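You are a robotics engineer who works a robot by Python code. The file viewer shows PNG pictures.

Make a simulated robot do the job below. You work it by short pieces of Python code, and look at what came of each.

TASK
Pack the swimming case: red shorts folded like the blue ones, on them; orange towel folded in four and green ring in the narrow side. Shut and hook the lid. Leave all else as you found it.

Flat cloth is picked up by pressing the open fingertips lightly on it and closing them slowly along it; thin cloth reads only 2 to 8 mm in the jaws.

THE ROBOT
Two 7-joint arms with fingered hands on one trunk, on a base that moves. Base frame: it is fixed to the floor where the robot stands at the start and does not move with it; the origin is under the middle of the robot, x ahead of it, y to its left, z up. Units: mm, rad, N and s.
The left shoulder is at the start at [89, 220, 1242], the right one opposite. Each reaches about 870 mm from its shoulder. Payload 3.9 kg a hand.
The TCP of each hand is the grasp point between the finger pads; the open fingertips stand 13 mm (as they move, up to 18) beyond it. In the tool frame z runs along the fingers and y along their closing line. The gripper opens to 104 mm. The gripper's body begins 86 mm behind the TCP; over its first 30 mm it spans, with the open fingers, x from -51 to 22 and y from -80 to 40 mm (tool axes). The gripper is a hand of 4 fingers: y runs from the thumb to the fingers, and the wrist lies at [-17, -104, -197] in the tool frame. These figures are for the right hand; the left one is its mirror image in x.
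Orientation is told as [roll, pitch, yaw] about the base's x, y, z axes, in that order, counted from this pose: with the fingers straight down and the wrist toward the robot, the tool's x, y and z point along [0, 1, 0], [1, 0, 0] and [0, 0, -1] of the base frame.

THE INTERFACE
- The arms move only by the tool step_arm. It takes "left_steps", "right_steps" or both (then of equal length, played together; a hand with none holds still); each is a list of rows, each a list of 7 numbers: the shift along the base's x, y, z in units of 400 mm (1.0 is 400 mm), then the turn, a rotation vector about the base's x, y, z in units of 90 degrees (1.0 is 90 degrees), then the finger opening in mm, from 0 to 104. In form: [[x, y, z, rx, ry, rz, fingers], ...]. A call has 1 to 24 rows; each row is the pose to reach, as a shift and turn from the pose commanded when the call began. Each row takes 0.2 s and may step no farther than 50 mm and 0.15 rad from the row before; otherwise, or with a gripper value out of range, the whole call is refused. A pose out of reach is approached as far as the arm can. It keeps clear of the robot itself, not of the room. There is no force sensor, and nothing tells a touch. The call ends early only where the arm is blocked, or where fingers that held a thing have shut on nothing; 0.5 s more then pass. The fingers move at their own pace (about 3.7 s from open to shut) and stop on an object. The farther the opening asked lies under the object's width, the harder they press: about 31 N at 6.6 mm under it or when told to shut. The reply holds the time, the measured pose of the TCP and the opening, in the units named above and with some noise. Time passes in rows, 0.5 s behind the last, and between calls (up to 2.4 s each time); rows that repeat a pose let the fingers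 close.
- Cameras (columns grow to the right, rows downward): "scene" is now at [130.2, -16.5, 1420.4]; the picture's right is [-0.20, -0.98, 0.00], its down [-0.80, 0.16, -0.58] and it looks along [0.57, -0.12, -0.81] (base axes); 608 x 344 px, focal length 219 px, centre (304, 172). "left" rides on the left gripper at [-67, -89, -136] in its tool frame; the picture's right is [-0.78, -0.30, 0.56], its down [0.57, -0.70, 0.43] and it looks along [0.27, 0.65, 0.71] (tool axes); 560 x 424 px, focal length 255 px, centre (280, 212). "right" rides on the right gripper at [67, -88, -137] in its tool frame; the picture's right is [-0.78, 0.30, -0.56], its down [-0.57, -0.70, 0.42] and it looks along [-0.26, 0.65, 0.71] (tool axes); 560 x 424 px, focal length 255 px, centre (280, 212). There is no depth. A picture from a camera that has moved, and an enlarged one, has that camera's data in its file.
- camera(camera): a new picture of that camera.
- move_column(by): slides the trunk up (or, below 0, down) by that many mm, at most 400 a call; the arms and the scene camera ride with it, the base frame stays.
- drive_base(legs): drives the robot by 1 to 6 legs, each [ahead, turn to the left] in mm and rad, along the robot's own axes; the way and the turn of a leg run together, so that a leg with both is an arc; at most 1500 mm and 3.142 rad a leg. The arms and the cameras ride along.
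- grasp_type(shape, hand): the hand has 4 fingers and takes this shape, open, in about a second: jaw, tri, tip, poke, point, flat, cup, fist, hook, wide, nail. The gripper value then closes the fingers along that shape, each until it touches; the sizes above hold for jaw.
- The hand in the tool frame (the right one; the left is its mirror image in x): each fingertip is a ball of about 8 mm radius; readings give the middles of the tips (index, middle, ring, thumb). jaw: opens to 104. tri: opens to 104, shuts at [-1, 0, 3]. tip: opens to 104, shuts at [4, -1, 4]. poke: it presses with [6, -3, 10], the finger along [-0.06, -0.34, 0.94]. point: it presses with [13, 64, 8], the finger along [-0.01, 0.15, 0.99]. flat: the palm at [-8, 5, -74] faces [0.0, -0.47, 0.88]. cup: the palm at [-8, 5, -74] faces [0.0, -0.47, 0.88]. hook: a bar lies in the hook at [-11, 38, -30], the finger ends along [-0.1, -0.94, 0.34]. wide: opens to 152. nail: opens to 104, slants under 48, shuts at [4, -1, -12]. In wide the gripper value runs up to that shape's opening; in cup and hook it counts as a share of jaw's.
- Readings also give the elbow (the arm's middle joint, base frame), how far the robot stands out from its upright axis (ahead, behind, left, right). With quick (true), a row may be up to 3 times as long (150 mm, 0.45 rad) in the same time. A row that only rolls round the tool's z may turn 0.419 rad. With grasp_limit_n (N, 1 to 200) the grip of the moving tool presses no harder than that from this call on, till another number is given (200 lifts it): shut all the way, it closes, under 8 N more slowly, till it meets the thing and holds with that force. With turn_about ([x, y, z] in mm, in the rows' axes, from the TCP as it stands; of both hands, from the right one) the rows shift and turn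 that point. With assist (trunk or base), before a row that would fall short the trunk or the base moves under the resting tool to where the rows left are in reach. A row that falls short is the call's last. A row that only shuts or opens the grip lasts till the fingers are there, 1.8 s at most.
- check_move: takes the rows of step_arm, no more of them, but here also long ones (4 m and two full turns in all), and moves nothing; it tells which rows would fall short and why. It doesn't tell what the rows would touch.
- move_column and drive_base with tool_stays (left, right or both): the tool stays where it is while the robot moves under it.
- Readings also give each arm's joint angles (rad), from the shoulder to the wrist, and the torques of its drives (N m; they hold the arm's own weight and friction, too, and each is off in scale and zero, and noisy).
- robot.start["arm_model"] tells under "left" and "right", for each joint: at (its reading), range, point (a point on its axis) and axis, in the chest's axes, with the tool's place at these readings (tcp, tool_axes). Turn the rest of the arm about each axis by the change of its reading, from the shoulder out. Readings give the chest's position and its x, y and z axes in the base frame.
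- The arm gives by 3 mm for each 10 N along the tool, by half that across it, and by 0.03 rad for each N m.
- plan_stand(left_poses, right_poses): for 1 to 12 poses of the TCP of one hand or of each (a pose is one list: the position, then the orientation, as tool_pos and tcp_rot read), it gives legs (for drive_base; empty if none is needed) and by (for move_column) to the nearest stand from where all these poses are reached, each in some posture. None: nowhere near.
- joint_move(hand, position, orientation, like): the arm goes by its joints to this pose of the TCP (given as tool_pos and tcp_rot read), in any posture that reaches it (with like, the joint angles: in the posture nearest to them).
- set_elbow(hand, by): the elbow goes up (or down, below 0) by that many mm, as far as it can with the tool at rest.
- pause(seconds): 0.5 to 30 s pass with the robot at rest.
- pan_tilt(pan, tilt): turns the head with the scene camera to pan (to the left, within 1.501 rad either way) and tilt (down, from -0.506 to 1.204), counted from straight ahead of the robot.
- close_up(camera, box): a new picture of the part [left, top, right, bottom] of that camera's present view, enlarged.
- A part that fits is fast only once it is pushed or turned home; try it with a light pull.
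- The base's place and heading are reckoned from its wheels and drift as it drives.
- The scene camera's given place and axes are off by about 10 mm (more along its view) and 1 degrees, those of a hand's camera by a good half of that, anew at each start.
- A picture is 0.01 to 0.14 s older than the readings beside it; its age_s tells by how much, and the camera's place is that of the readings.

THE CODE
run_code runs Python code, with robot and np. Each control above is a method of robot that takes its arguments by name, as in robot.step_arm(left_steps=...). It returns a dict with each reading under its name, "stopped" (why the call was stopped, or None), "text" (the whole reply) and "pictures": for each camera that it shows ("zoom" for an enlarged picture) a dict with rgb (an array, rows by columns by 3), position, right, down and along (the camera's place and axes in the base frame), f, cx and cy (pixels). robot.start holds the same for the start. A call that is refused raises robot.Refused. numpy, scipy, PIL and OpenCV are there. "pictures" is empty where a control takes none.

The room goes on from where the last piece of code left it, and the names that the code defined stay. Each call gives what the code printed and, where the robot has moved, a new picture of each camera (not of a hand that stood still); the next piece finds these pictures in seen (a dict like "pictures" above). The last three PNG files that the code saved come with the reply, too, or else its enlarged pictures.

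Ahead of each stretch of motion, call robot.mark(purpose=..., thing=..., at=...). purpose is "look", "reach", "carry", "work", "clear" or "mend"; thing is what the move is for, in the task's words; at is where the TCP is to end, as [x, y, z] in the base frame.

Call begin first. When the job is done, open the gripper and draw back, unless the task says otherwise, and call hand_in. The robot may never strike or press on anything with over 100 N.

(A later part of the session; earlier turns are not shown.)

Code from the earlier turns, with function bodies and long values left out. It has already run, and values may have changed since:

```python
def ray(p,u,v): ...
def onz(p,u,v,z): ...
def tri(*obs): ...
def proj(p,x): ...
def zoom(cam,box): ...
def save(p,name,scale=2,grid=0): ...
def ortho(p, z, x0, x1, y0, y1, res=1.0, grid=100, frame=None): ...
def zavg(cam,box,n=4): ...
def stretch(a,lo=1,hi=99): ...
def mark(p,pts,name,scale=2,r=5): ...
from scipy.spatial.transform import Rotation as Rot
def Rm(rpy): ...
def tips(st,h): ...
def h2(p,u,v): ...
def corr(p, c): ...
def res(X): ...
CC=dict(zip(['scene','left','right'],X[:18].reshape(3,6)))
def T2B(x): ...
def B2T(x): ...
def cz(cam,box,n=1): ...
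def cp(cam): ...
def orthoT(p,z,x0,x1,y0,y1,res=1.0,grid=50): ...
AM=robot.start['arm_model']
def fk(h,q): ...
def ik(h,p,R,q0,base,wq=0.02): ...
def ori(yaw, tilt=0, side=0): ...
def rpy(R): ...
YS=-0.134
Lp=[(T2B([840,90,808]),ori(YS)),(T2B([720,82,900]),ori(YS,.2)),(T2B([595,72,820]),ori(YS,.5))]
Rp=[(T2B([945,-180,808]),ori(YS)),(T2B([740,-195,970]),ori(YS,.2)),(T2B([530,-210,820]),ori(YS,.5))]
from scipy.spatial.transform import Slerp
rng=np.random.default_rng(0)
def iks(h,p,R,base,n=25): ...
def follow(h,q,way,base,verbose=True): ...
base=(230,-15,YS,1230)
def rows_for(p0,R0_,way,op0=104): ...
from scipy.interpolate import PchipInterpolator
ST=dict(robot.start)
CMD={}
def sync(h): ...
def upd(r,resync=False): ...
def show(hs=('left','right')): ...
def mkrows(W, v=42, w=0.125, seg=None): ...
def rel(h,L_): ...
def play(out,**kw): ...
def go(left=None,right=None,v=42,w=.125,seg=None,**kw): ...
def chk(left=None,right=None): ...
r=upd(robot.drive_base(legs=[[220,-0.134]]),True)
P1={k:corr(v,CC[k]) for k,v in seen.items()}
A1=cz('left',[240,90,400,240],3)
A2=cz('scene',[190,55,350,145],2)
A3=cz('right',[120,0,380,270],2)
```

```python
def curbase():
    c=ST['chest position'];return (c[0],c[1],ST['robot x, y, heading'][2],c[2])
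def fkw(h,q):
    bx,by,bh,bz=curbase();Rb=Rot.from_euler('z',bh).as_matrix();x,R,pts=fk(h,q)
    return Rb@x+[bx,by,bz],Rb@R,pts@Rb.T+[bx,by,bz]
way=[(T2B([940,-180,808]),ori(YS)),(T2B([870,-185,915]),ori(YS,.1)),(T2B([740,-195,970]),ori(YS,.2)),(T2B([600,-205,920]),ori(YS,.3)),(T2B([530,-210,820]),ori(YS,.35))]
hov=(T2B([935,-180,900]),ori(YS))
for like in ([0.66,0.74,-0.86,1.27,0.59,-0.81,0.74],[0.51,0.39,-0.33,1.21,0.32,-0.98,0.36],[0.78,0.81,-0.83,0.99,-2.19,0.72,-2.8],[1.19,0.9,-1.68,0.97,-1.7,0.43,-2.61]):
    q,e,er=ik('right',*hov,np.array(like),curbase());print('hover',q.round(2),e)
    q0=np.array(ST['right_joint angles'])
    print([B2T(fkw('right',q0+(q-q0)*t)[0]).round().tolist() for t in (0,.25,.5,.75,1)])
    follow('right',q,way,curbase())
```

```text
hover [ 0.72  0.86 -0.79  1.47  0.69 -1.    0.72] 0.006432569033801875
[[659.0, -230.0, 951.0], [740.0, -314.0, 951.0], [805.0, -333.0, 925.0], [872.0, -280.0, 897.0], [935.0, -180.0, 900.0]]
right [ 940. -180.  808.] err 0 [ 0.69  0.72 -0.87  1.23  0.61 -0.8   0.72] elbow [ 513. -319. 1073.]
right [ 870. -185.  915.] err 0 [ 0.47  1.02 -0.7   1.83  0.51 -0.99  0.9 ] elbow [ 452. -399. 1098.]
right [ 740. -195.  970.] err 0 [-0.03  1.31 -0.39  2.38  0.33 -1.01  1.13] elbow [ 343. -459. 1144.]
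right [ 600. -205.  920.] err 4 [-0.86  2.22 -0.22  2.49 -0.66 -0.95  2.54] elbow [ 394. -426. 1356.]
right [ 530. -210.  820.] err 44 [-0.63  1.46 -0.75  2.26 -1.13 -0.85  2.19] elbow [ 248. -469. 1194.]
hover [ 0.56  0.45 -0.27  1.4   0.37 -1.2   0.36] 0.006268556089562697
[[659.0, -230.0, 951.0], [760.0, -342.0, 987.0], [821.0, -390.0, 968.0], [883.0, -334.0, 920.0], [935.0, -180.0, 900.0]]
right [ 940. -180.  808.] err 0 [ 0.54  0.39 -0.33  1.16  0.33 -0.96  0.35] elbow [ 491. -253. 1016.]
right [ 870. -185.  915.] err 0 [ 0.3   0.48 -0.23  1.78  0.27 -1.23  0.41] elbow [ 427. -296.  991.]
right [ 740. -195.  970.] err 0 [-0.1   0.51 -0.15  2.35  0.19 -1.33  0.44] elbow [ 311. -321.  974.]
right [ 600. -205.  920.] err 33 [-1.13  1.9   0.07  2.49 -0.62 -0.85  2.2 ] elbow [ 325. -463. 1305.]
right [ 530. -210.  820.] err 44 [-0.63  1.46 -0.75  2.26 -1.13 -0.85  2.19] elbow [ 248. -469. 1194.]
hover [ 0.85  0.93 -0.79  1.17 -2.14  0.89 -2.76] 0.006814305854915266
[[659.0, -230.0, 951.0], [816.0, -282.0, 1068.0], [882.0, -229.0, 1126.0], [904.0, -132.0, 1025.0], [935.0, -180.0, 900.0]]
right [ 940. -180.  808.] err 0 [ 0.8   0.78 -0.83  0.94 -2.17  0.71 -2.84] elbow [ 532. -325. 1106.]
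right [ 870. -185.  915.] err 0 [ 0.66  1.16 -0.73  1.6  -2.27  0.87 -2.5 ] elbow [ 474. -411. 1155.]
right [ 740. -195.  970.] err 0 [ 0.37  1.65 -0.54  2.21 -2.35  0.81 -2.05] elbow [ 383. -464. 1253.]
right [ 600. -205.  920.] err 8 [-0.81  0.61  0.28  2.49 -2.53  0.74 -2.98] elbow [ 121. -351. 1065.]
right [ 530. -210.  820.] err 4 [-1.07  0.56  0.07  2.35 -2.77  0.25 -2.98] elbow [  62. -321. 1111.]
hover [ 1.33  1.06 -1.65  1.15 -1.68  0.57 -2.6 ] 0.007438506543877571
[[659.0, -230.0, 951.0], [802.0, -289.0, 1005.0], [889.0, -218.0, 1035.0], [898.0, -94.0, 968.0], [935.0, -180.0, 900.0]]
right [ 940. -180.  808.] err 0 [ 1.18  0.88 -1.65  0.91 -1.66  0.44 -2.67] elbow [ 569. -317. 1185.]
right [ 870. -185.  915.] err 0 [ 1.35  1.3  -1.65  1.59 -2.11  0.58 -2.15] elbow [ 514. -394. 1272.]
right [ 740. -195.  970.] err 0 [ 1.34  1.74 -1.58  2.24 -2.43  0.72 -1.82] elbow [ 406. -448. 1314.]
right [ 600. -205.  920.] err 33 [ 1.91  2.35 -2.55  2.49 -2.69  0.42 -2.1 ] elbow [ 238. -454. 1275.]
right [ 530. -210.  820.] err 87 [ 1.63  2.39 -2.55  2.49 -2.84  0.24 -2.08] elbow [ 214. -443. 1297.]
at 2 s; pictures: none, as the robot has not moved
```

```python
way=[(T2B([940,-180,808]),ori(YS)),(T2B([870,-185,905]),ori(YS,.05)),(T2B([740,-195,950]),ori(YS,.1)),(T2B([600,-205,895]),ori(YS,.2)),(T2B([530,-210,820]),ori(YS,.3))]
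wayL=[(T2B([835,90,808]),ori(YS)),(T2B([795,86,865]),ori(YS,.05)),(T2B([720,82,895]),ori(YS,.1)),(T2B([640,76,865]),ori(YS,.2)),(T2B([595,72,820]),ori(YS,.3))]
for bz in (1290,1320):
  b=curbase()[:3]+(bz,)
  for like in ([0.66,0.74,-0.86,1.27,0.59,-0.81,0.74],[0.78,0.81,-0.83,0.99,-2.19,0.72,-2.8]):
    q,e,er=ik('right',*hov,np.array(like),b);print(bz,'hover',q.round(2),e)
    follow('right',q,way,b)
  follow('left',np.array(ST['left_joint angles']),wayL,b)
```

```text
1290 hover [ 0.68  0.78 -0.84  1.34  0.63 -0.88  0.73] 0.0024668423053921867
right [ 940. -180.  808.] err 0 [ 0.69  0.61 -0.91  1.01  0.57 -0.66  0.7 ] elbow [ 516. -291. 1116.]
right [ 870. -185.  905.] err 0 [ 0.46  0.92 -0.77  1.68  0.46 -0.9   0.88] elbow [ 454. -381. 1134.]
right [ 740. -195.  950.] err 0 [ 0.03  1.2  -0.58  2.23  0.28 -0.96  1.1 ] elbow [ 353. -445. 1172.]
right [ 600. -205.  895.] err 0 [-0.64  1.11 -0.45  2.34 -0.42 -0.71  1.33] elbow [ 205. -437. 1177.]
right [ 530. -210.  820.] err 0 [-0.93  0.63 -0.32  2.06 -1.14 -0.26  1.57] elbow [  91. -336. 1144.]
1290 hover [ 0.8   0.85 -0.82  1.06 -2.17  0.78 -2.79] 0.002703114193713966
right [ 940. -180.  808.] err 0 [ 0.78  0.65 -0.83  0.71 -2.14  0.57 -2.96] elbow [ 536. -294. 1144.]
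right [ 870. -185.  905.] err 0 [ 0.62  1.04 -0.77  1.45 -2.31  0.8  -2.55] elbow [ 480. -393. 1183.]
right [ 740. -195.  950.] err 0 [ 0.33  1.44 -0.62  2.06 -2.43  0.83 -2.17] elbow [ 396. -458. 1249.]
right [ 600. -205.  895.] err 0 [-0.69  0.93  0.03  2.36 -2.84  0.71 -2.5 ] elbow [ 181. -416. 1155.]
right [ 530. -210.  820.] err 0 [-0.96  0.55 -0.02  2.18 -2.84  0.23 -2.96] elbow [  82. -322. 1142.]
left [835.  90. 808.] err 0 [ 0.93  0.42 -1.17  1.11 -2.66  0.92 -2.03] elbow [ 518.  334. 1143.]
left [795.  86. 865.] err 0 [ 0.92  0.58 -1.17  1.49 -2.72  1.12 -1.9 ] elbow [ 509.  377. 1158.]
left [720.  82. 895.] err 0 [ 0.87  0.7  -1.19  1.86 -2.82  1.31 -1.75] elbow [ 490.  409. 1160.]
left [640.  76. 865.] err 0 [ 1.3   0.59 -1.81  2.   -2.84  1.42 -1.08] elbow [ 553.  356. 1241.]
left [595.  72. 820.] err 0 [ 1.42  0.26 -2.12  1.92 -2.84  1.55 -0.68] elbow [ 570.  259. 1239.]
1320 hover [ 0.67  0.74 -0.86  1.26  0.6  -0.81  0.73] 0.0005387564767400042
right [ 940. -180.  808.] err 0 [ 0.7   0.53 -0.94  0.86  0.58 -0.57  0.68] elbow [ 520. -270. 1139.]
right [ 870. -185.  905.] err 0 [ 0.44  0.87 -0.79  1.6   0.41 -0.85  0.89] elbow [ 452. -372. 1152.]
right [ 740. -195.  950.] err 0 [ 0.02  1.14 -0.62  2.16  0.21 -0.92  1.1 ] elbow [ 349. -437. 1184.]
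right [ 600. -205.  895.] err 0 [-0.61  1.03 -0.5   2.24 -0.48 -0.67  1.33] elbow [ 200. -425. 1187.]
right [ 530. -210.  820.] err 0 [-0.92  0.41 -0.25  1.94 -1.2  -0.1   1.47] elbow [  79. -282. 1147.]
1320 hover [ 0.79  0.8  -0.83  0.98 -2.18  0.72 -2.81] 0.0008626348805229717
right [ 940. -180.  808.] err 2 [ 0.92  0.62 -1.32  0.54 -1.7   0.38 -2.98] elbow [ 556. -273. 1189.]
right [ 870. -185.  905.] err 0 [ 0.96  1.11 -1.32  1.39 -2.23  0.58 -2.28] elbow [ 518. -384. 1270.]
right [ 740. -195.  950.] err 0 [ 0.8   1.5  -1.22  2.04 -2.56  0.72 -1.87] elbow [ 437. -446. 1323.]
right [ 600. -205.  895.] err 0 [-0.69  0.77 -0.    2.27 -2.84  0.65 -2.68] elbow [ 162. -384. 1155.]
right [ 530. -210.  820.] err 1 [-0.91  0.53 -0.06  2.07 -2.84  0.17 -2.98] elbow [  91. -320. 1159.]
left [835.  90. 808.] err 0 [ 0.91  0.36 -1.18  1.   -2.69  0.85 -2.03] elbow [ 515.  318. 1163.]
left [795.  86. 865.] err 0 [ 0.89  0.54 -1.19  1.42 -2.76  1.06 -1.89] elbow [ 506.  368. 1176.]
left [720.  82. 895.] err 0 [ 0.9   0.68 -1.29  1.79 -2.84  1.25 -1.67] elbow [ 497.  402. 1192.]
left [640.  76. 865.] err 0 [ 1.34  0.5  -1.92  1.91 -2.84  1.38 -0.97] elbow [ 561.  330. 1270.]
left [595.  72. 820.] err 0 [ 1.39  0.17 -2.19  1.81 -2.84  1.52 -0.62] elbow [ 565.  240. 1253.]
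at 2 s; pictures: none, as the robot has not moved
```

```python
robot.mark(purpose='reach',thing='red shorts',at=T2B([940,-180,808]).tolist())
upd(robot.move_column(by=70),True)
r=upd(robot.joint_move(hand='right',position=T2B([930,-180,900]).tolist(),orientation=rpy(ori(YS)).tolist(),like=[0.68,0.78,-0.84,1.34,0.63,-0.88,0.73]),True);show()
WL=[([795,86,865],ori(YS,.05),0),([720,82,895],ori(YS,.1),0),([640,76,865],ori(YS,.2),0),([595,72,820],ori(YS,.3),0)]
WR=[([870,-185,905],ori(YS,.05),0),([740,-195,950],ori(YS,.1),0),([600,-205,895],ori(YS,.2),0),([530,-210,820],ori(YS,.3),0)]
chk(left=[([835,90,808],ori(YS),44)]+WL,right=[([940,-180,808],ori(YS),44)]+WR)
```

```text
left T [ 823.7  138.4 1067.1] d [0. 0. 0.] rot [ 0.     0.002 -0.138] open 103.7 q [ 1.13  0.83 -0.96  1.62 -2.29  1.32 -2.17] tq [15.54, 4.89, 10.98, 2.71, 0.07, -0.25, -0.3] elb [ 516.  425. 1256.]
right T [ 930.2 -180.3  899.7] d [0. 0. 0.] rot [ 0.002  0.    -0.136] open 103.7 q [ 0.67  0.78 -0.85  1.34  0.61 -0.86  0.74] tq [18.1, 6.16, 7.43, 3.71, -0.88, 0.6, -0.03] elb [ 506. -334. 1149.]
t 6.5 base [218.1, -13.2, -0.132] chest [214.6, -12.6, 1299.6]
27 rows; every row is in reach
left fingertips at the last pose, as now bent (base frame): [[652.0, -72.0, 835.0], [657.0, -49.0, 834.0], [659.0, -25.0, 838.0], [541.0, -45.0, 802.0]]
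right fingertips at the last pose, as now bent (base frame): [[533.0, -311.0, 835.0], [531.0, -334.0, 834.0], [527.0, -357.0, 838.0], [418.0, -308.0, 802.0]]
at 6 s; pictures: scene, right, left
```

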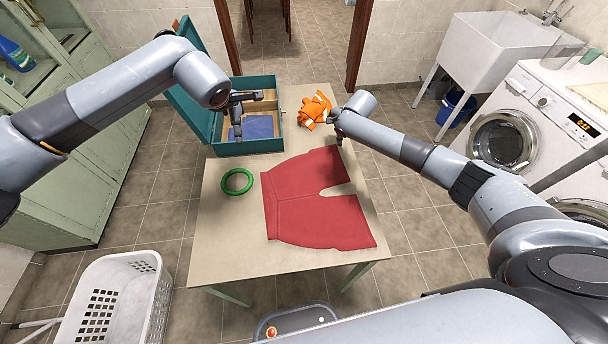

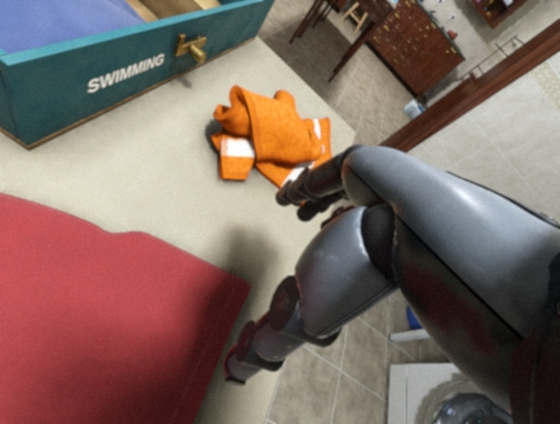

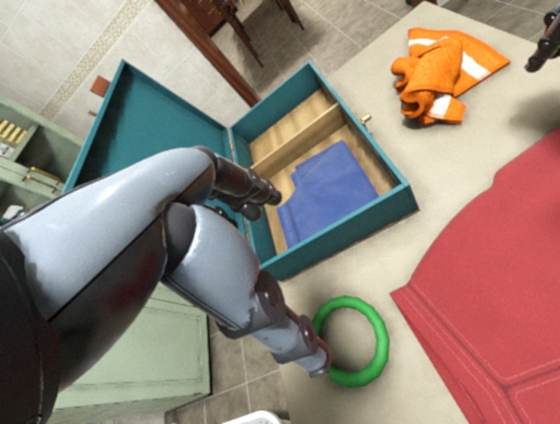

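```python
P2={k:corr(v,CC[k]) for k,v in seen.items()}
print('hem far',[B2T(onz(P2['right'],250,283,z)).round() for z in (800,805,810)], B2T(tri((P2['right'],250,283),(A3,659/2,465/2))[0]),tri((P2['right'],250,283),(A3,659/2,465/2))[1])
print('case corner',B2T(tri((P2['right'],29,150),(A3,322/2,197/2))[0]),B2T(tri((P2['right'],29,150),(A3,322/2,197/2),(P2['left'],419,211),(A1,1081/2,560/2))[0]))
print('waist far',[B2T(onz(P2['left'],390,292,z)).round() for z in (800,805,810)],B2T(tri((P2['left'],390,292),(P1['left'],376,283))[0]))
B1=cz('left',[240,100,400,280],3);save(stretch(B1['rgb']),'a.png')
B2_=cz('right',[110,0,370,200],3);save(B2_,'b.png')
B3=cz('right',[150,10,240,80],3);save(B3,'c.png')
```

```text
hem far [array([ 956., -202.,  800.]), array([ 954., -200.,  805.]), array([ 951., -198.,  810.])] [ 955.253 -203.225  804.   ] [2.6, 2.6]
case corner [936.301  11.925 805.7  ] [941.625  16.223 800.2  ]
waist far [array([851., 116., 800.]), array([849., 115., 805.]), array([848., 115., 810.])] [850.998 117.217 796.6  ]
at 6 s; pictures: a.png, b.png, c.png
```

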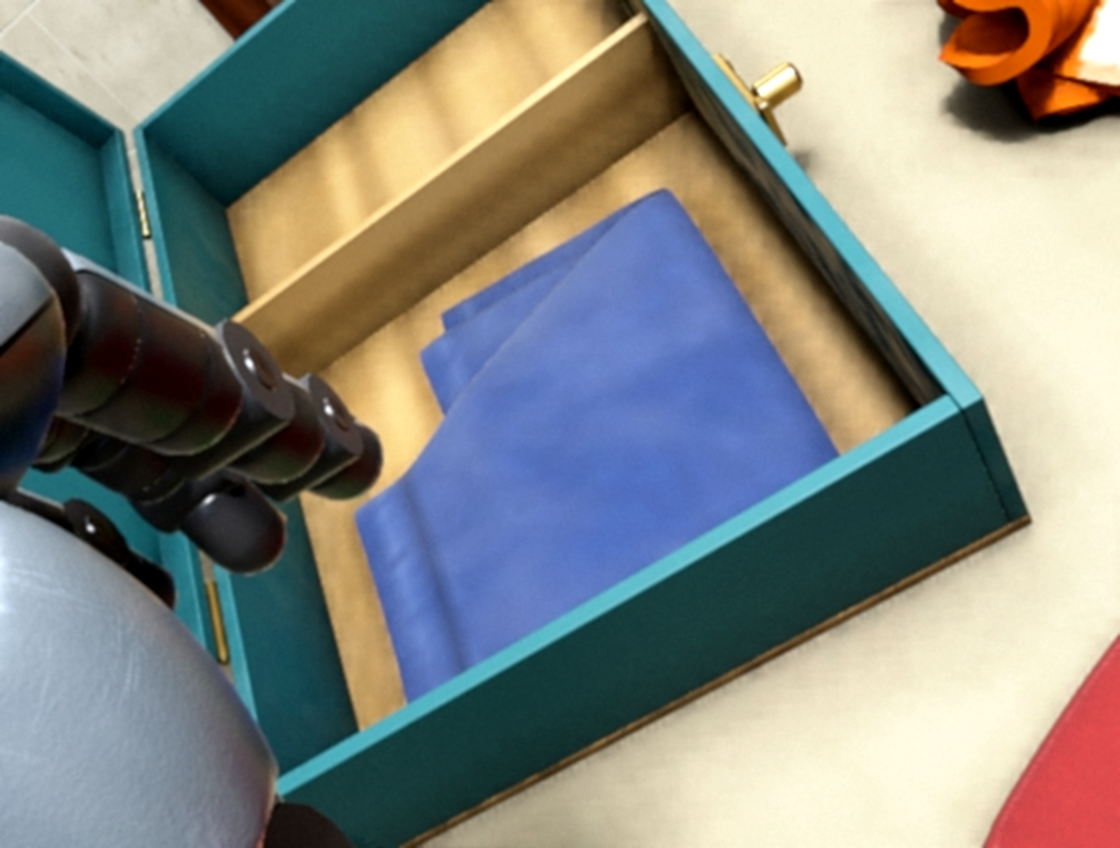

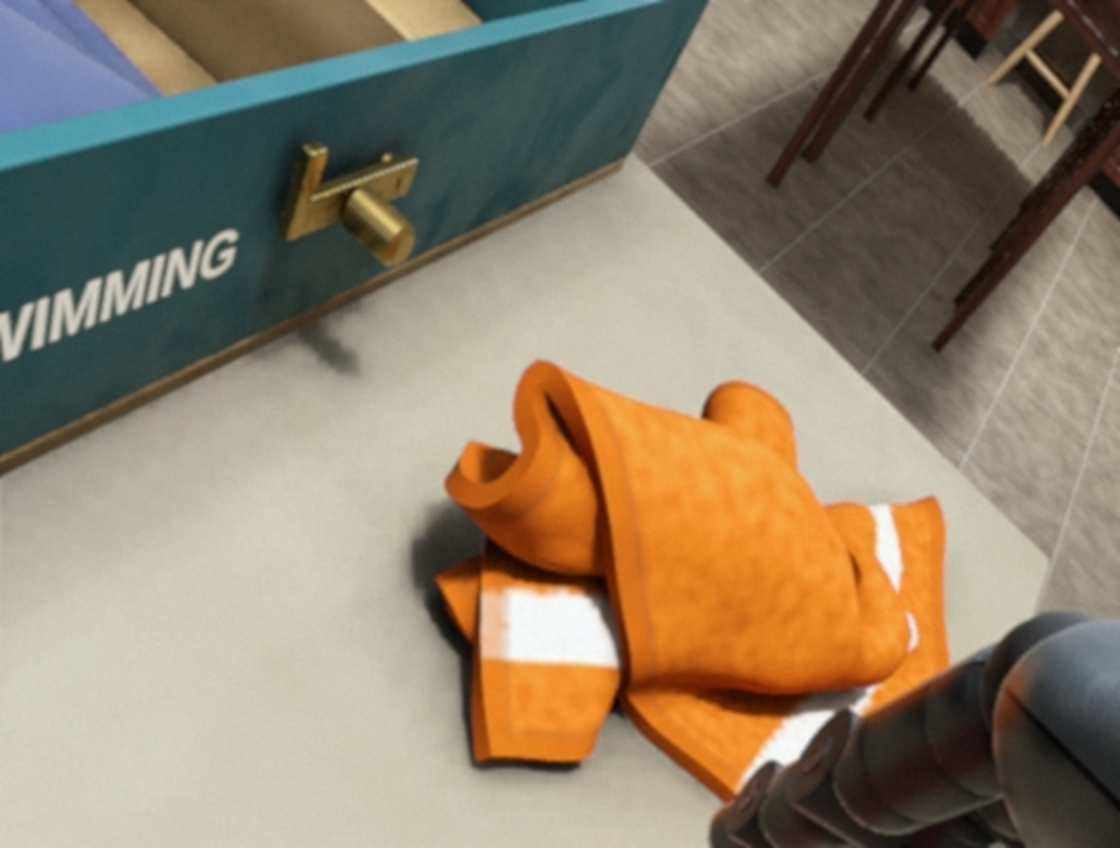

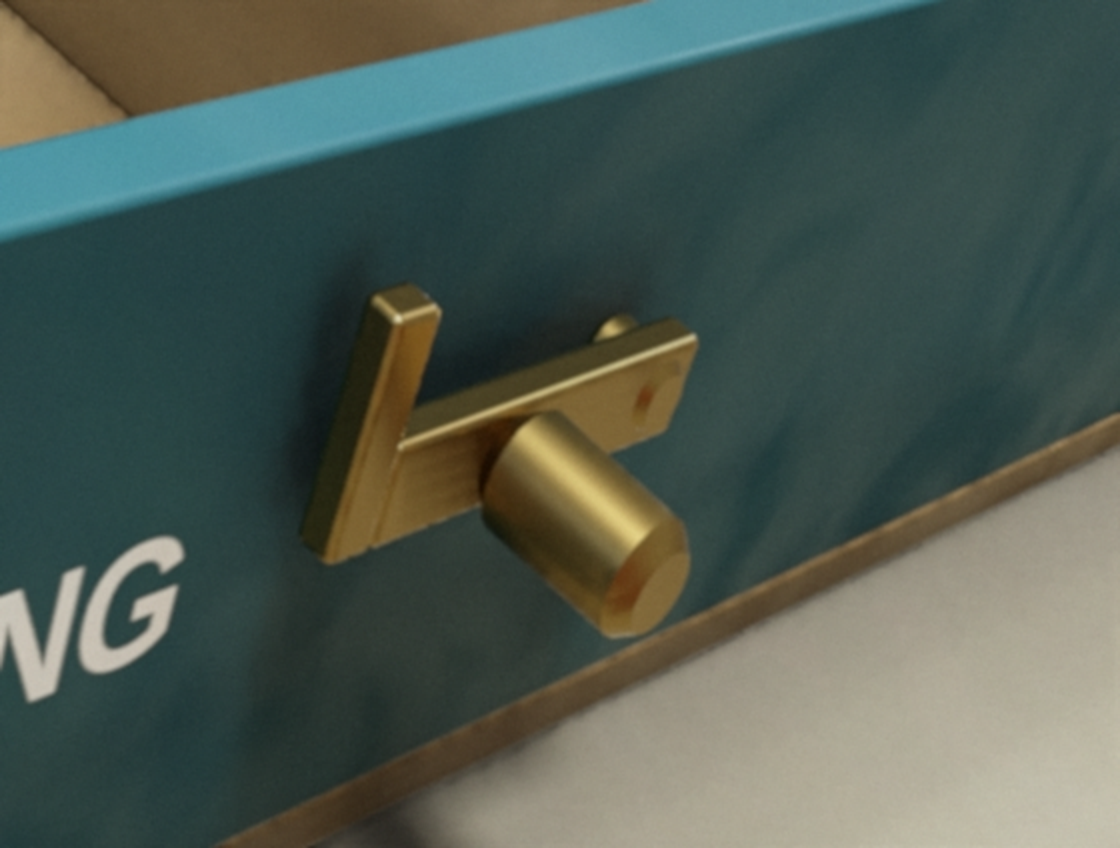

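```python
robot.mark(purpose='reach',thing='red shorts',at=T2B([931,-172,812]).tolist())
r=go(left=[([833,100,900],ori(YS),38),([833,96,830],ori(YS),38)],right=[([931,-174,860],ori(YS),38),([931,-172,830],ori(YS),38)],seg=[6,5])
print(ST['left_fingertips'],ST['right_fingertips'])
```

```text
rows 11
left T [832.9  95.9 829.9] d [-0.1 -0.1 -0.1] rot [-0.003  0.003 -0.138] open 37.6 q [ 0.94  0.47 -1.18  1.16 -2.62  0.94 -2.03] tq [15.72, 3.19, 8.89, 4.34, -0.01, -0.07, -0.19] elb [ 518.  345. 1161.]
right T [ 930.7 -171.   830.3] d [-0.3  1.   0.3] rot [ 0.     0.    -0.134] open 38.6 q [ 0.66  0.64 -0.9   1.11  0.54 -0.71  0.74] tq [16.81, 6.3, 6.47, 4.11, -0.89, 0.56, 0.05] elb [ 508. -301. 1125.]
t 9.2 base [218.1, -13.2, -0.132] chest [214.9, -12.3, 1299.8]
[[-9.0, 27.0, 3.5], [10.8, 26.1, 4.2], [32.2, 27.5, -0.2], [-0.4, -27.7, 2.9]] [[8.7, 26.9, 3.7], [-11.6, 27.1, 4.1], [-31.7, 27.7, 0.6], [0.1, -28.3, 3.3]]
at 9 s; pictures: scene, right, left
```

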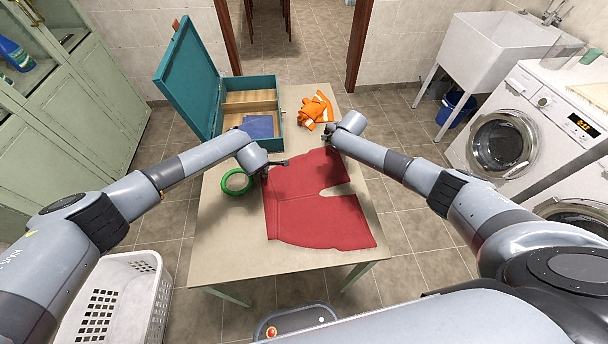

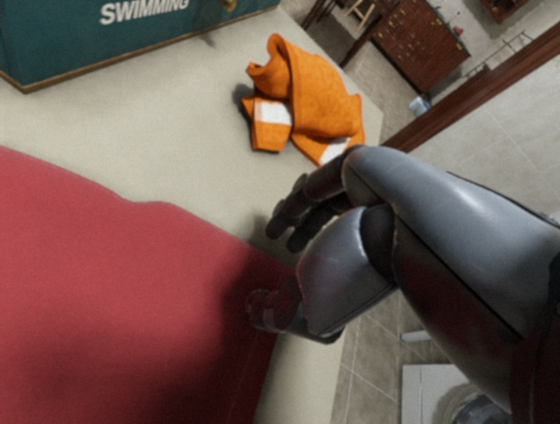

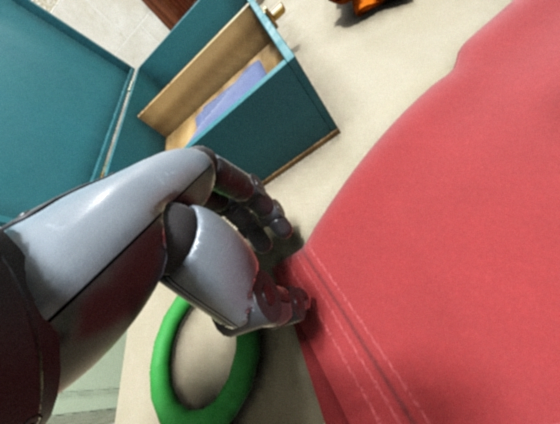

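```python
P3={k:corr(v,CC[k]) for k,v in seen.items()}
print(B2T(tri((P2['right'],29,150),(P3['right'],25,92))[0]),B2T(tri((B1,1031/2,520/2),(P3['left'],340,131))[0]),B2T(tri((P2['right'],29,150),(P3['right'],25,92),(B1,1031/2,520/2),(P3['left'],340,131))[0]))
def below(h,z): 
    t=tips(ST,h);b=t.copy();b[:,2]=z;return list(t)+list(b)
def bright(p,g=0.6):
    q=dict(p);q['rgb']=(255*(p['rgb']/255.)**g).astype(np.uint8);return q
C1=cz('left',[200,180,400,340],2);mark(bright(C1),below('left',800),'a.png')
C2=cz('right',[170,180,370,350],2);mark(bright(C2),below('right',800),'b.png')
```

```text
[937.922  15.847 801.4  ] [942.455  15.683 801.4  ] [939.004  15.565 803.   ]
at 9 s; pictures: a.png, b.png
```

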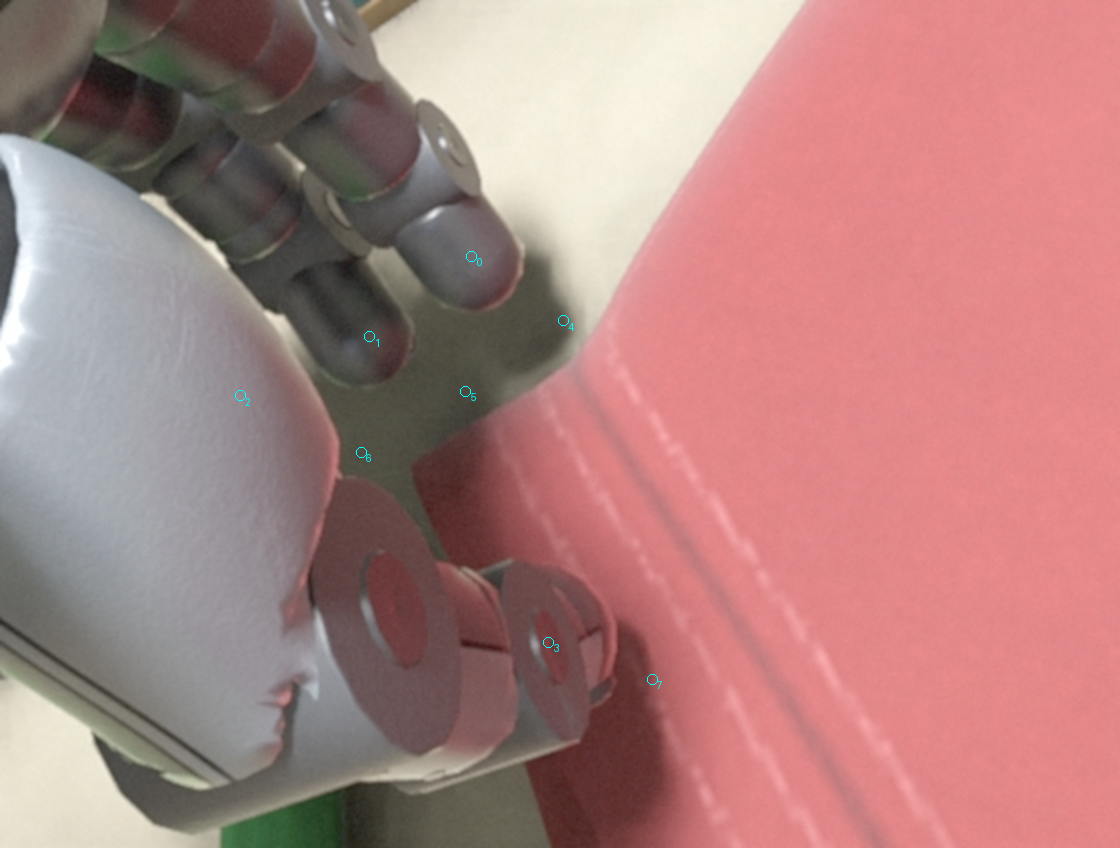

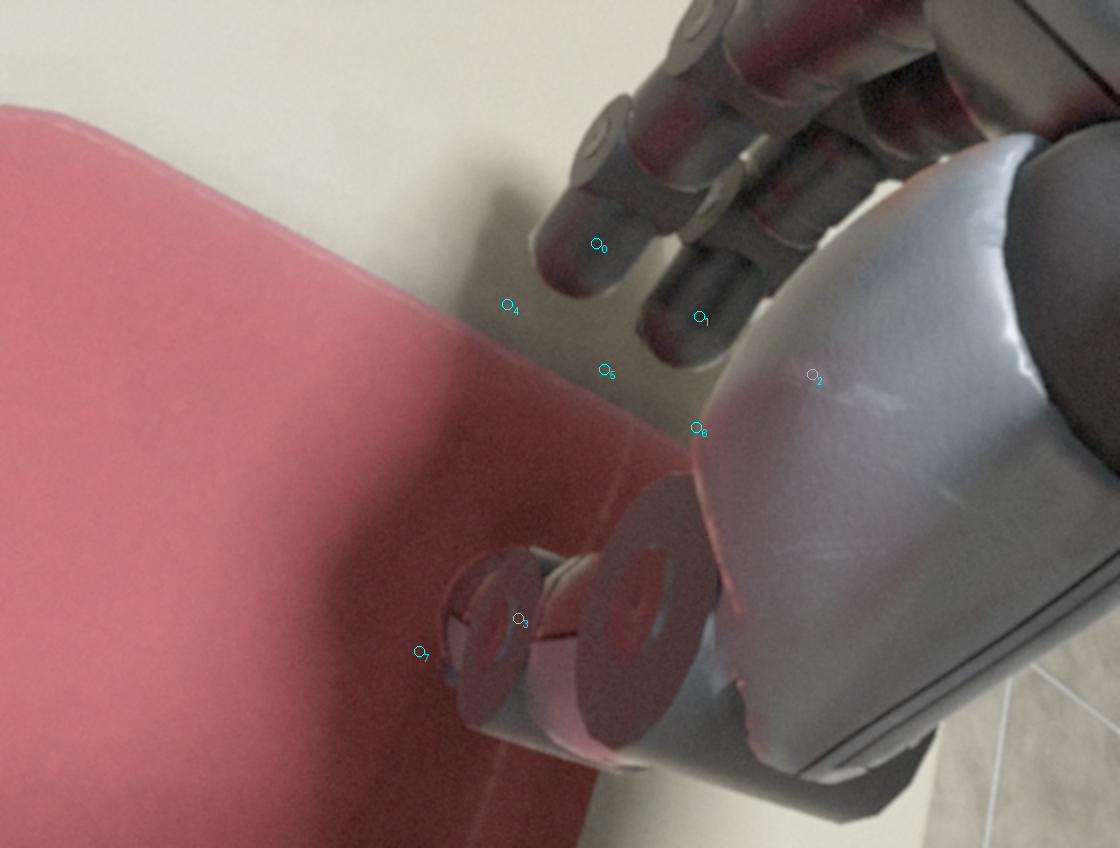

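```python
r=go(left=[([834,89,820],ori(YS),38),([834,89,812],ori(YS),38)],right=[([931,-171,820],ori(YS),38),([931,-171,812],ori(YS),38)],seg=[1,2])
print(ST['left_fingertips'],ST['right_fingertips'])
```

```text
rows 3
left T [834.   89.  812.5] d [-0.  -0.   0.5] rot [-0.003  0.003 -0.138] open 37.8 q [ 0.94  0.41 -1.19  1.08 -2.64  0.9  -2.03] tq [14.98, 2.22, 7.66, 4.17, 0.19, 0.04, -0.39] elb [ 519.  331. 1154.]
right T [ 930.9 -171.1  812.5] d [-0.1 -0.1  0.5] rot [ 0.     0.    -0.134] open 38.6 q [ 0.66  0.6  -0.91  1.03  0.53 -0.67  0.73] tq [17.01, 5.49, 5.92, 3.88, -0.88, 0.61, 0.07] elb [ 509. -290. 1120.]
t 10.3 base [218.1, -13.2, -0.132] chest [214.5, -12.5, 1299.9]
[[-9.0, 27.0, 3.5], [10.8, 26.1, 4.2], [32.2, 27.5, -0.2], [-0.4, -27.7, 2.9]] [[8.7, 26.9, 3.7], [-11.6, 27.1, 4.1], [-31.7, 27.7, 0.6], [0.1, -28.3, 3.3]]
at 10 s; pictures: scene, right, left
```

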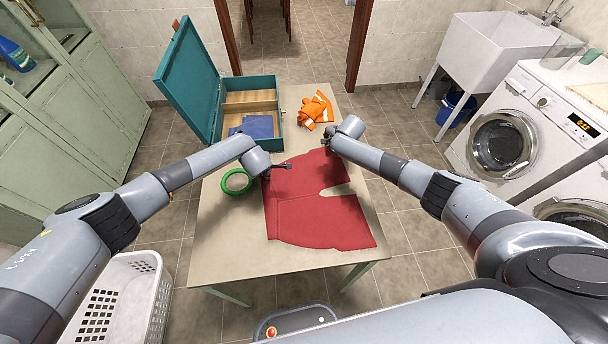

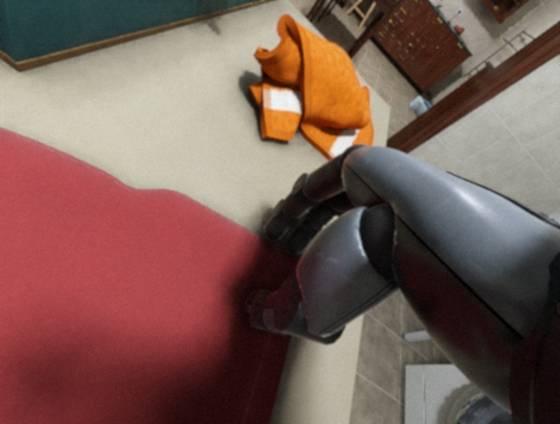

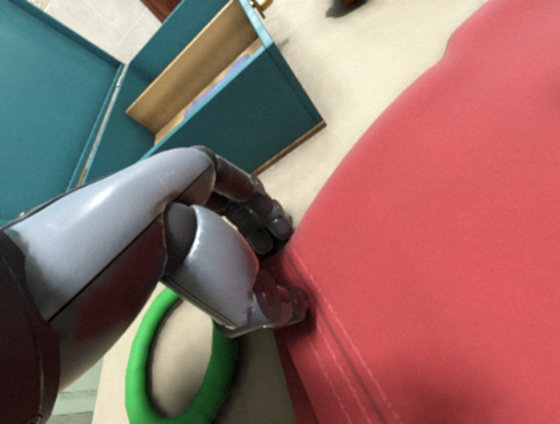

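```python
def jac(h,q):
    x0,R_,_=fkw(h,q);J=np.zeros((6,7))
    for i in range(7):
        d=np.array(q,float);d[i]+=1e-4;x,R,_=fkw(h,d)
        J[:3,i]=(x-x0)/1e-4/1000;J[3:,i]=Rot.from_matrix(R@R_.T).as_rotvec()/1e-4
    return J
TQ={}
def tare():
    for h in('left','right'):TQ[h]=np.array(ST[h+'_joint torques'])
def force(h):
    J=jac(h,ST[h+'_joint angles'])[:3];dt=np.array(ST[h+'_joint torques'])-TQ[h]
    W=1/np.array([.6,.6,.5,.3,.15,.15,.15])
    return B2T(-np.linalg.lstsq(J.T*W[:,None],dt*W,rcond=None)[0]).round(1)
tare()
r=go(left=[([834,89,808],ori(YS),38)],right=[([931,-171,808],ori(YS),38)])
print(force('left'),force('right'),ST['left_fingertips'],ST['right_fingertips'])
```

```text
rows 1
left T [834.4  88.  812.2] d [ 0.4 -1.   4.2] rot [-0.005  0.005 -0.138] open 36.8 q [ 0.94  0.41 -1.19  1.07 -2.64  0.89 -2.04] tq [11.88, 2.87, 6.07, 3.23, 0.13, 0.33, -0.34] elb [ 519.  329. 1154.]
right T [ 930.4 -170.9  809.6] d [-0.6  0.1  1.6] rot [ 0.     0.    -0.134] open 38.6 q [ 0.66  0.59 -0.91  1.02  0.53 -0.66  0.73] tq [16.49, 5.44, 5.19, 3.55, -0.56, 0.38, -0.06] elb [ 510. -287. 1119.]
t 11.0 base [218.1, -13.2, -0.132] chest [213.6, -12.1, 1299.9]
[-0.5 -0.2  5.5] [1.1 0.1 0.9] [[-9.0, 27.0, 3.5], [10.8, 26.1, 4.2], [32.2, 27.5, -0.2], [-0.4, -27.7, 2.9]] [[8.7, 26.9, 3.7], [-11.6, 27.1, 4.1], [-31.7, 27.7, 0.6], [-0.4, -26.9, 2.5]]
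at 11 s; pictures: scene
```

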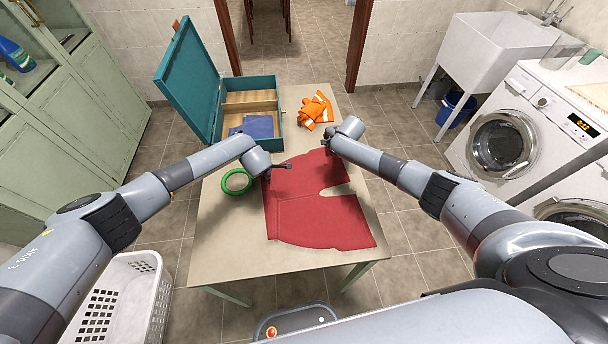

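```python
def close_rows(h,p,R,ops): return [(p,R,o) for o in ops]
ops=[38,30,22,14,0,0]
r=go(left=close_rows('left',[834,89,808.5],ori(YS),ops),right=close_rows('right',[931,-171,806],ori(YS),ops))
print(force('left'),force('right'),ST['left_fingertips'],ST['right_fingertips'])
C1=cz('left',[200,180,400,340],2);save(bright(C1),'a.png')
C2=cz('right',[170,180,370,350],2);save(bright(C2),'b.png')
```

```text
rows 6
left T [834.2  88.6 811. ] d [ 0.2 -0.4  2.5] rot [-0.005  0.    -0.138] open 8.3 q [ 0.94  0.41 -1.19  1.07 -2.65  0.89 -2.03] tq [13.35, 3.25, 6.35, 3.65, 0.1, 0.31, -0.35] elb [ 518.  330. 1154.]
right T [ 930.6 -170.9  808.8] d [-0.4  0.1  2.8] rot [ 0.    -0.002 -0.134] open 6.0 q [ 0.66  0.59 -0.91  1.01  0.52 -0.65  0.73] tq [14.62, 5.44, 4.54, 3.09, -0.42, 0.0, -0.08] elb [ 510. -287. 1119.]
t 13.2 base [218.1, -13.2, -0.132] chest [213.7, -12.0, 1299.8]
[ 0.2 -0.7  2.6] [2.7 0.5 2.1] [[-8.4, 12.3, 2.9], [10.8, 12.1, 3.9], [29.4, 6.9, 0.0], [-1.7, -4.8, -0.4]] [[8.5, 12.4, 4.0], [-10.6, 10.3, 3.3], [-29.8, 6.7, 0.9], [0.9, -1.9, -0.9]]
at 13 s; pictures: scene, right, left, a.png, b.png
```

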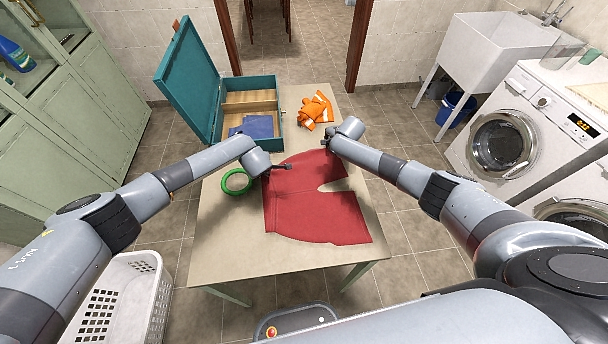

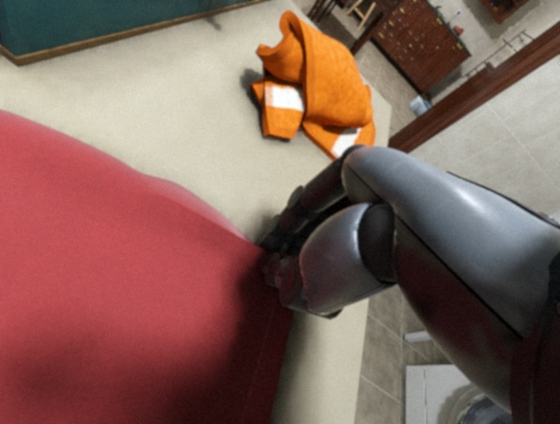

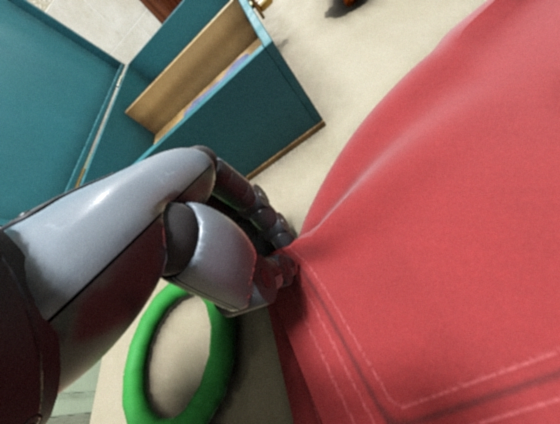

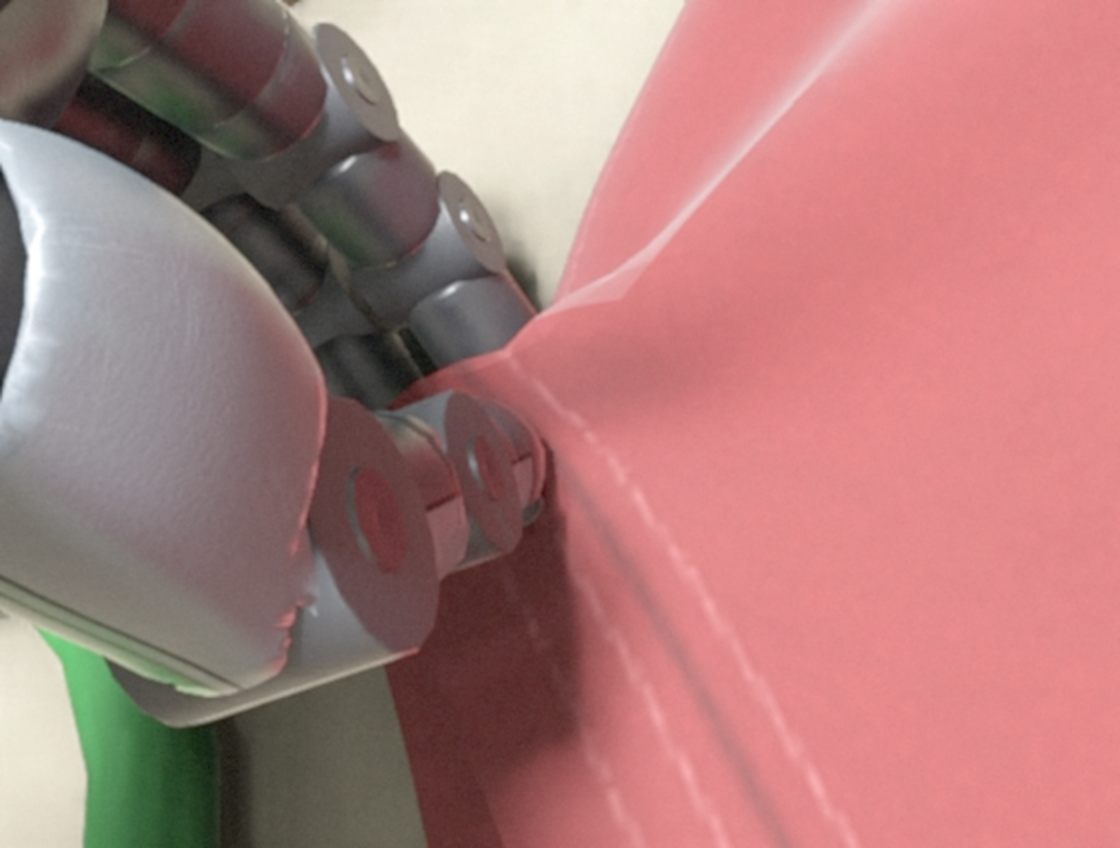

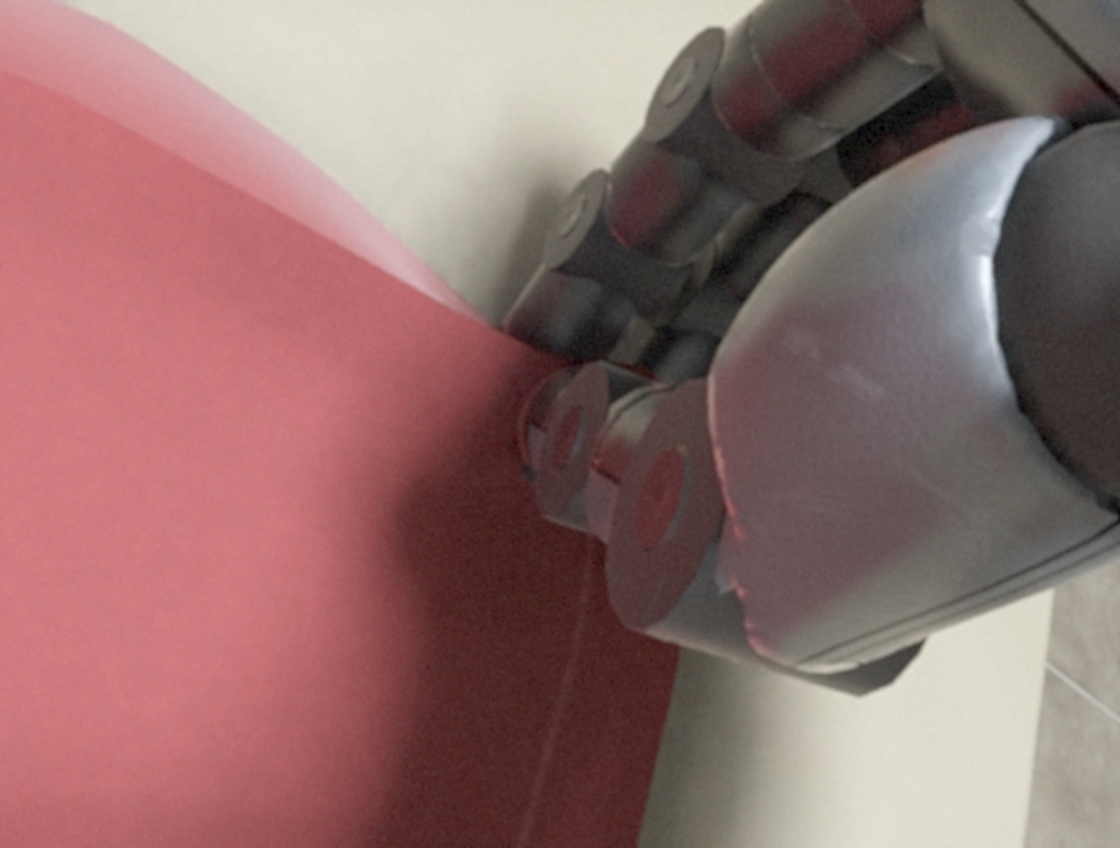

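```python
ZT=799.
orthoT(cz('scene',[215,130,395,265],2),805,450,1000,-350,380,res=0.6).save('a.png')
```

```text
at 13 s; pictures: a.png
```

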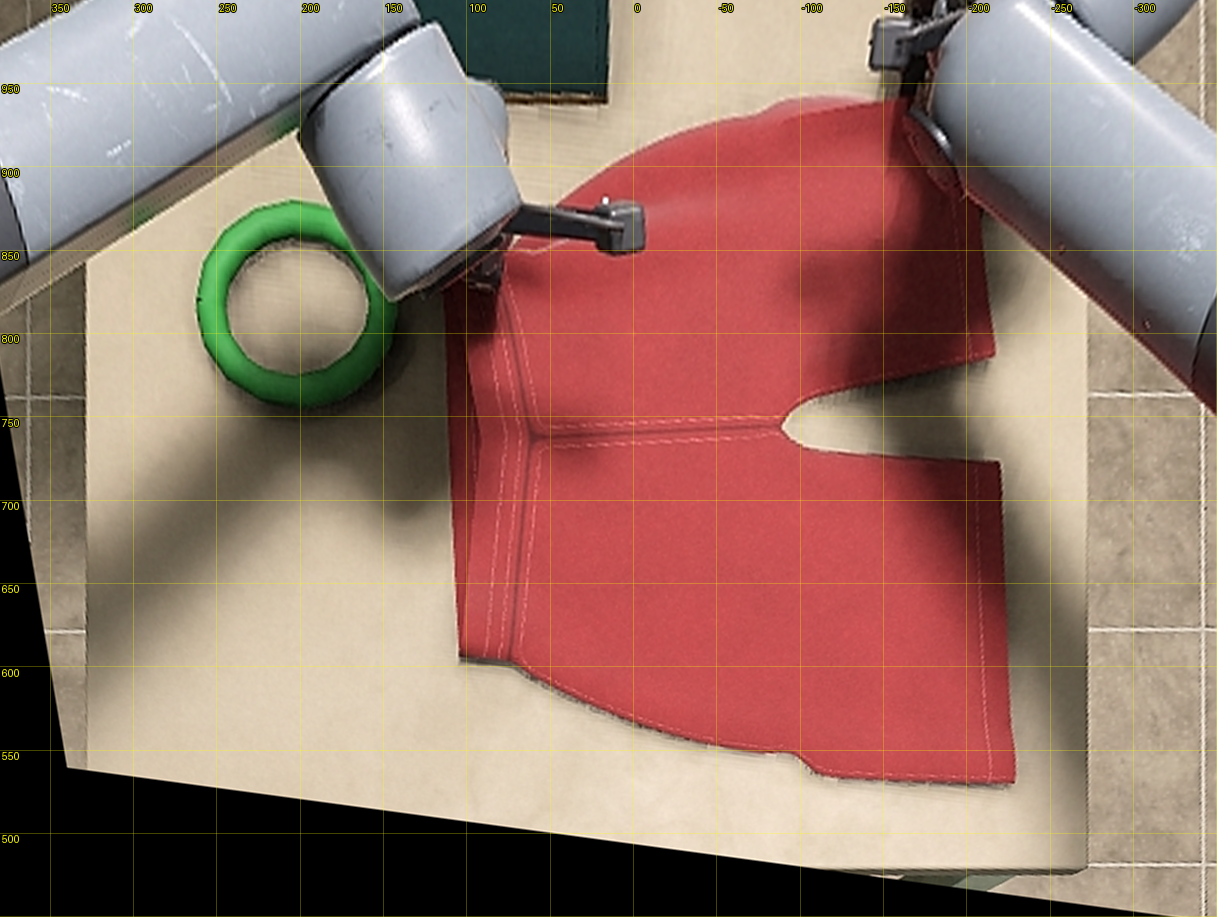

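```python
def arc(c,g,ang,k=0.85,z0=815,yaw=YS,tilt=0,op=0):
    c=np.array(c,float);d=np.array(g,float)-c
    p=c+d*np.cos(ang);return ([p[0],p[1],z0+k*np.linalg.norm(d)*np.sin(ang)],ori(yaw,tilt),op)
cL,gL=(738,85),(834,89);cR,gR=(748,-179),(931,-171)
angs=[.35,.9,1.57,2.1];tl_=[0,.1,.25,.4]
WL=[arc(cL,gL,a,tilt=t) for a,t in zip(angs,tl_)];WR=[arc(cR,gR,a,tilt=t) for a,t in zip(angs,tl_)]
EL=[arc(cL,gL,2.6,tilt=.5),([635,81,828],ori(YS,.6),0)];ER=[arc(cR,gR,2.6,tilt=.5),([558,-187,828],ori(YS,.6),0)]
chk(left=WL+EL,right=WR+ER)
robot.mark(purpose='work',thing='red shorts',at=T2B([558,-187,828]).tolist())
r=go(left=WL,right=WR,v=30)
```

```text
16 rows; every row is in reach
left fingertips at the last pose, as now bent (base frame): [[649.0, -62.0, 833.0], [652.0, -43.0, 832.0], [649.0, -23.0, 832.0], [634.0, -52.0, 825.0]]
right fingertips at the last pose, as now bent (base frame): [[520.0, -292.0, 832.0], [515.0, -311.0, 831.0], [509.0, -329.0, 832.0], [505.0, -297.0, 828.0]]
rows 14
left T [689.7  83.  885.9] d [0.2 0.  0.4] rot [ 0.002 -0.398 -0.133] open 3.2 q [ 1.54  0.42 -2.05  1.9  -2.85  1.44 -0.8 ] tq [12.76, 4.45, 7.31, 1.4, -0.39, 0.93, -0.3] elb [ 574.  293. 1298.]
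right T [ 655.2 -183.2  950.1] d [-0.5 -0.1  0.7] rot [-0.002 -0.403 -0.131] open 3.4 q [-0.5   1.05 -0.48  2.31 -0.57 -0.72  1.41] tq [2.48, 5.06, 5.42, 6.22, -0.87, 0.14, 0.1] elb [ 225. -430. 1159.]
t 16.5 base [218.1, -13.2, -0.132] chest [214.2, -12.7, 1299.7]
at 17 s; pictures: scene, right, left
```

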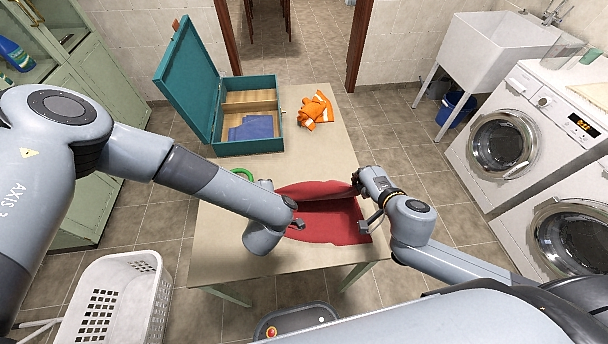

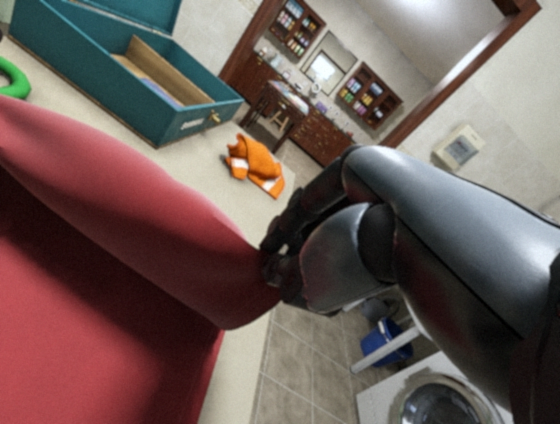

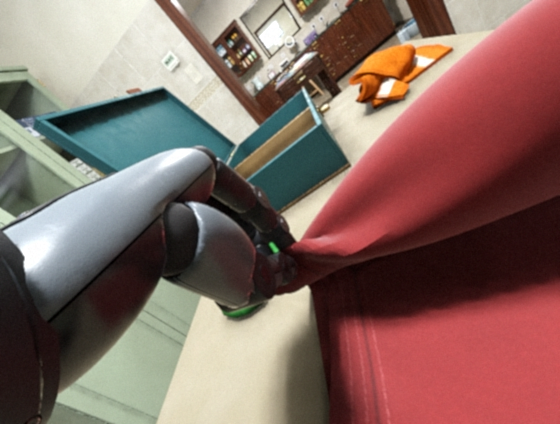

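```python
print(ST['left_fingertips'],ST['right_fingertips'])
save(bright(cz('scene',[235,160,395,255],2)),'a.png')
save(bright(cz('left',[200,130,480,400],2)),'b.png')
save(bright(cz('right',[100,150,380,400],2)),'c.png')
```

```text
[[-8.5, 11.5, 3.8], [10.9, 11.1, 3.3], [30.2, 5.0, 1.1], [-0.7, -4.1, 0.9]] [[8.7, 11.0, 4.4], [-10.6, 9.1, 3.5], [-29.9, 4.1, 0.8], [1.1, -2.3, 0.7]]
at 17 s; pictures: a.png, b.png, c.png
```

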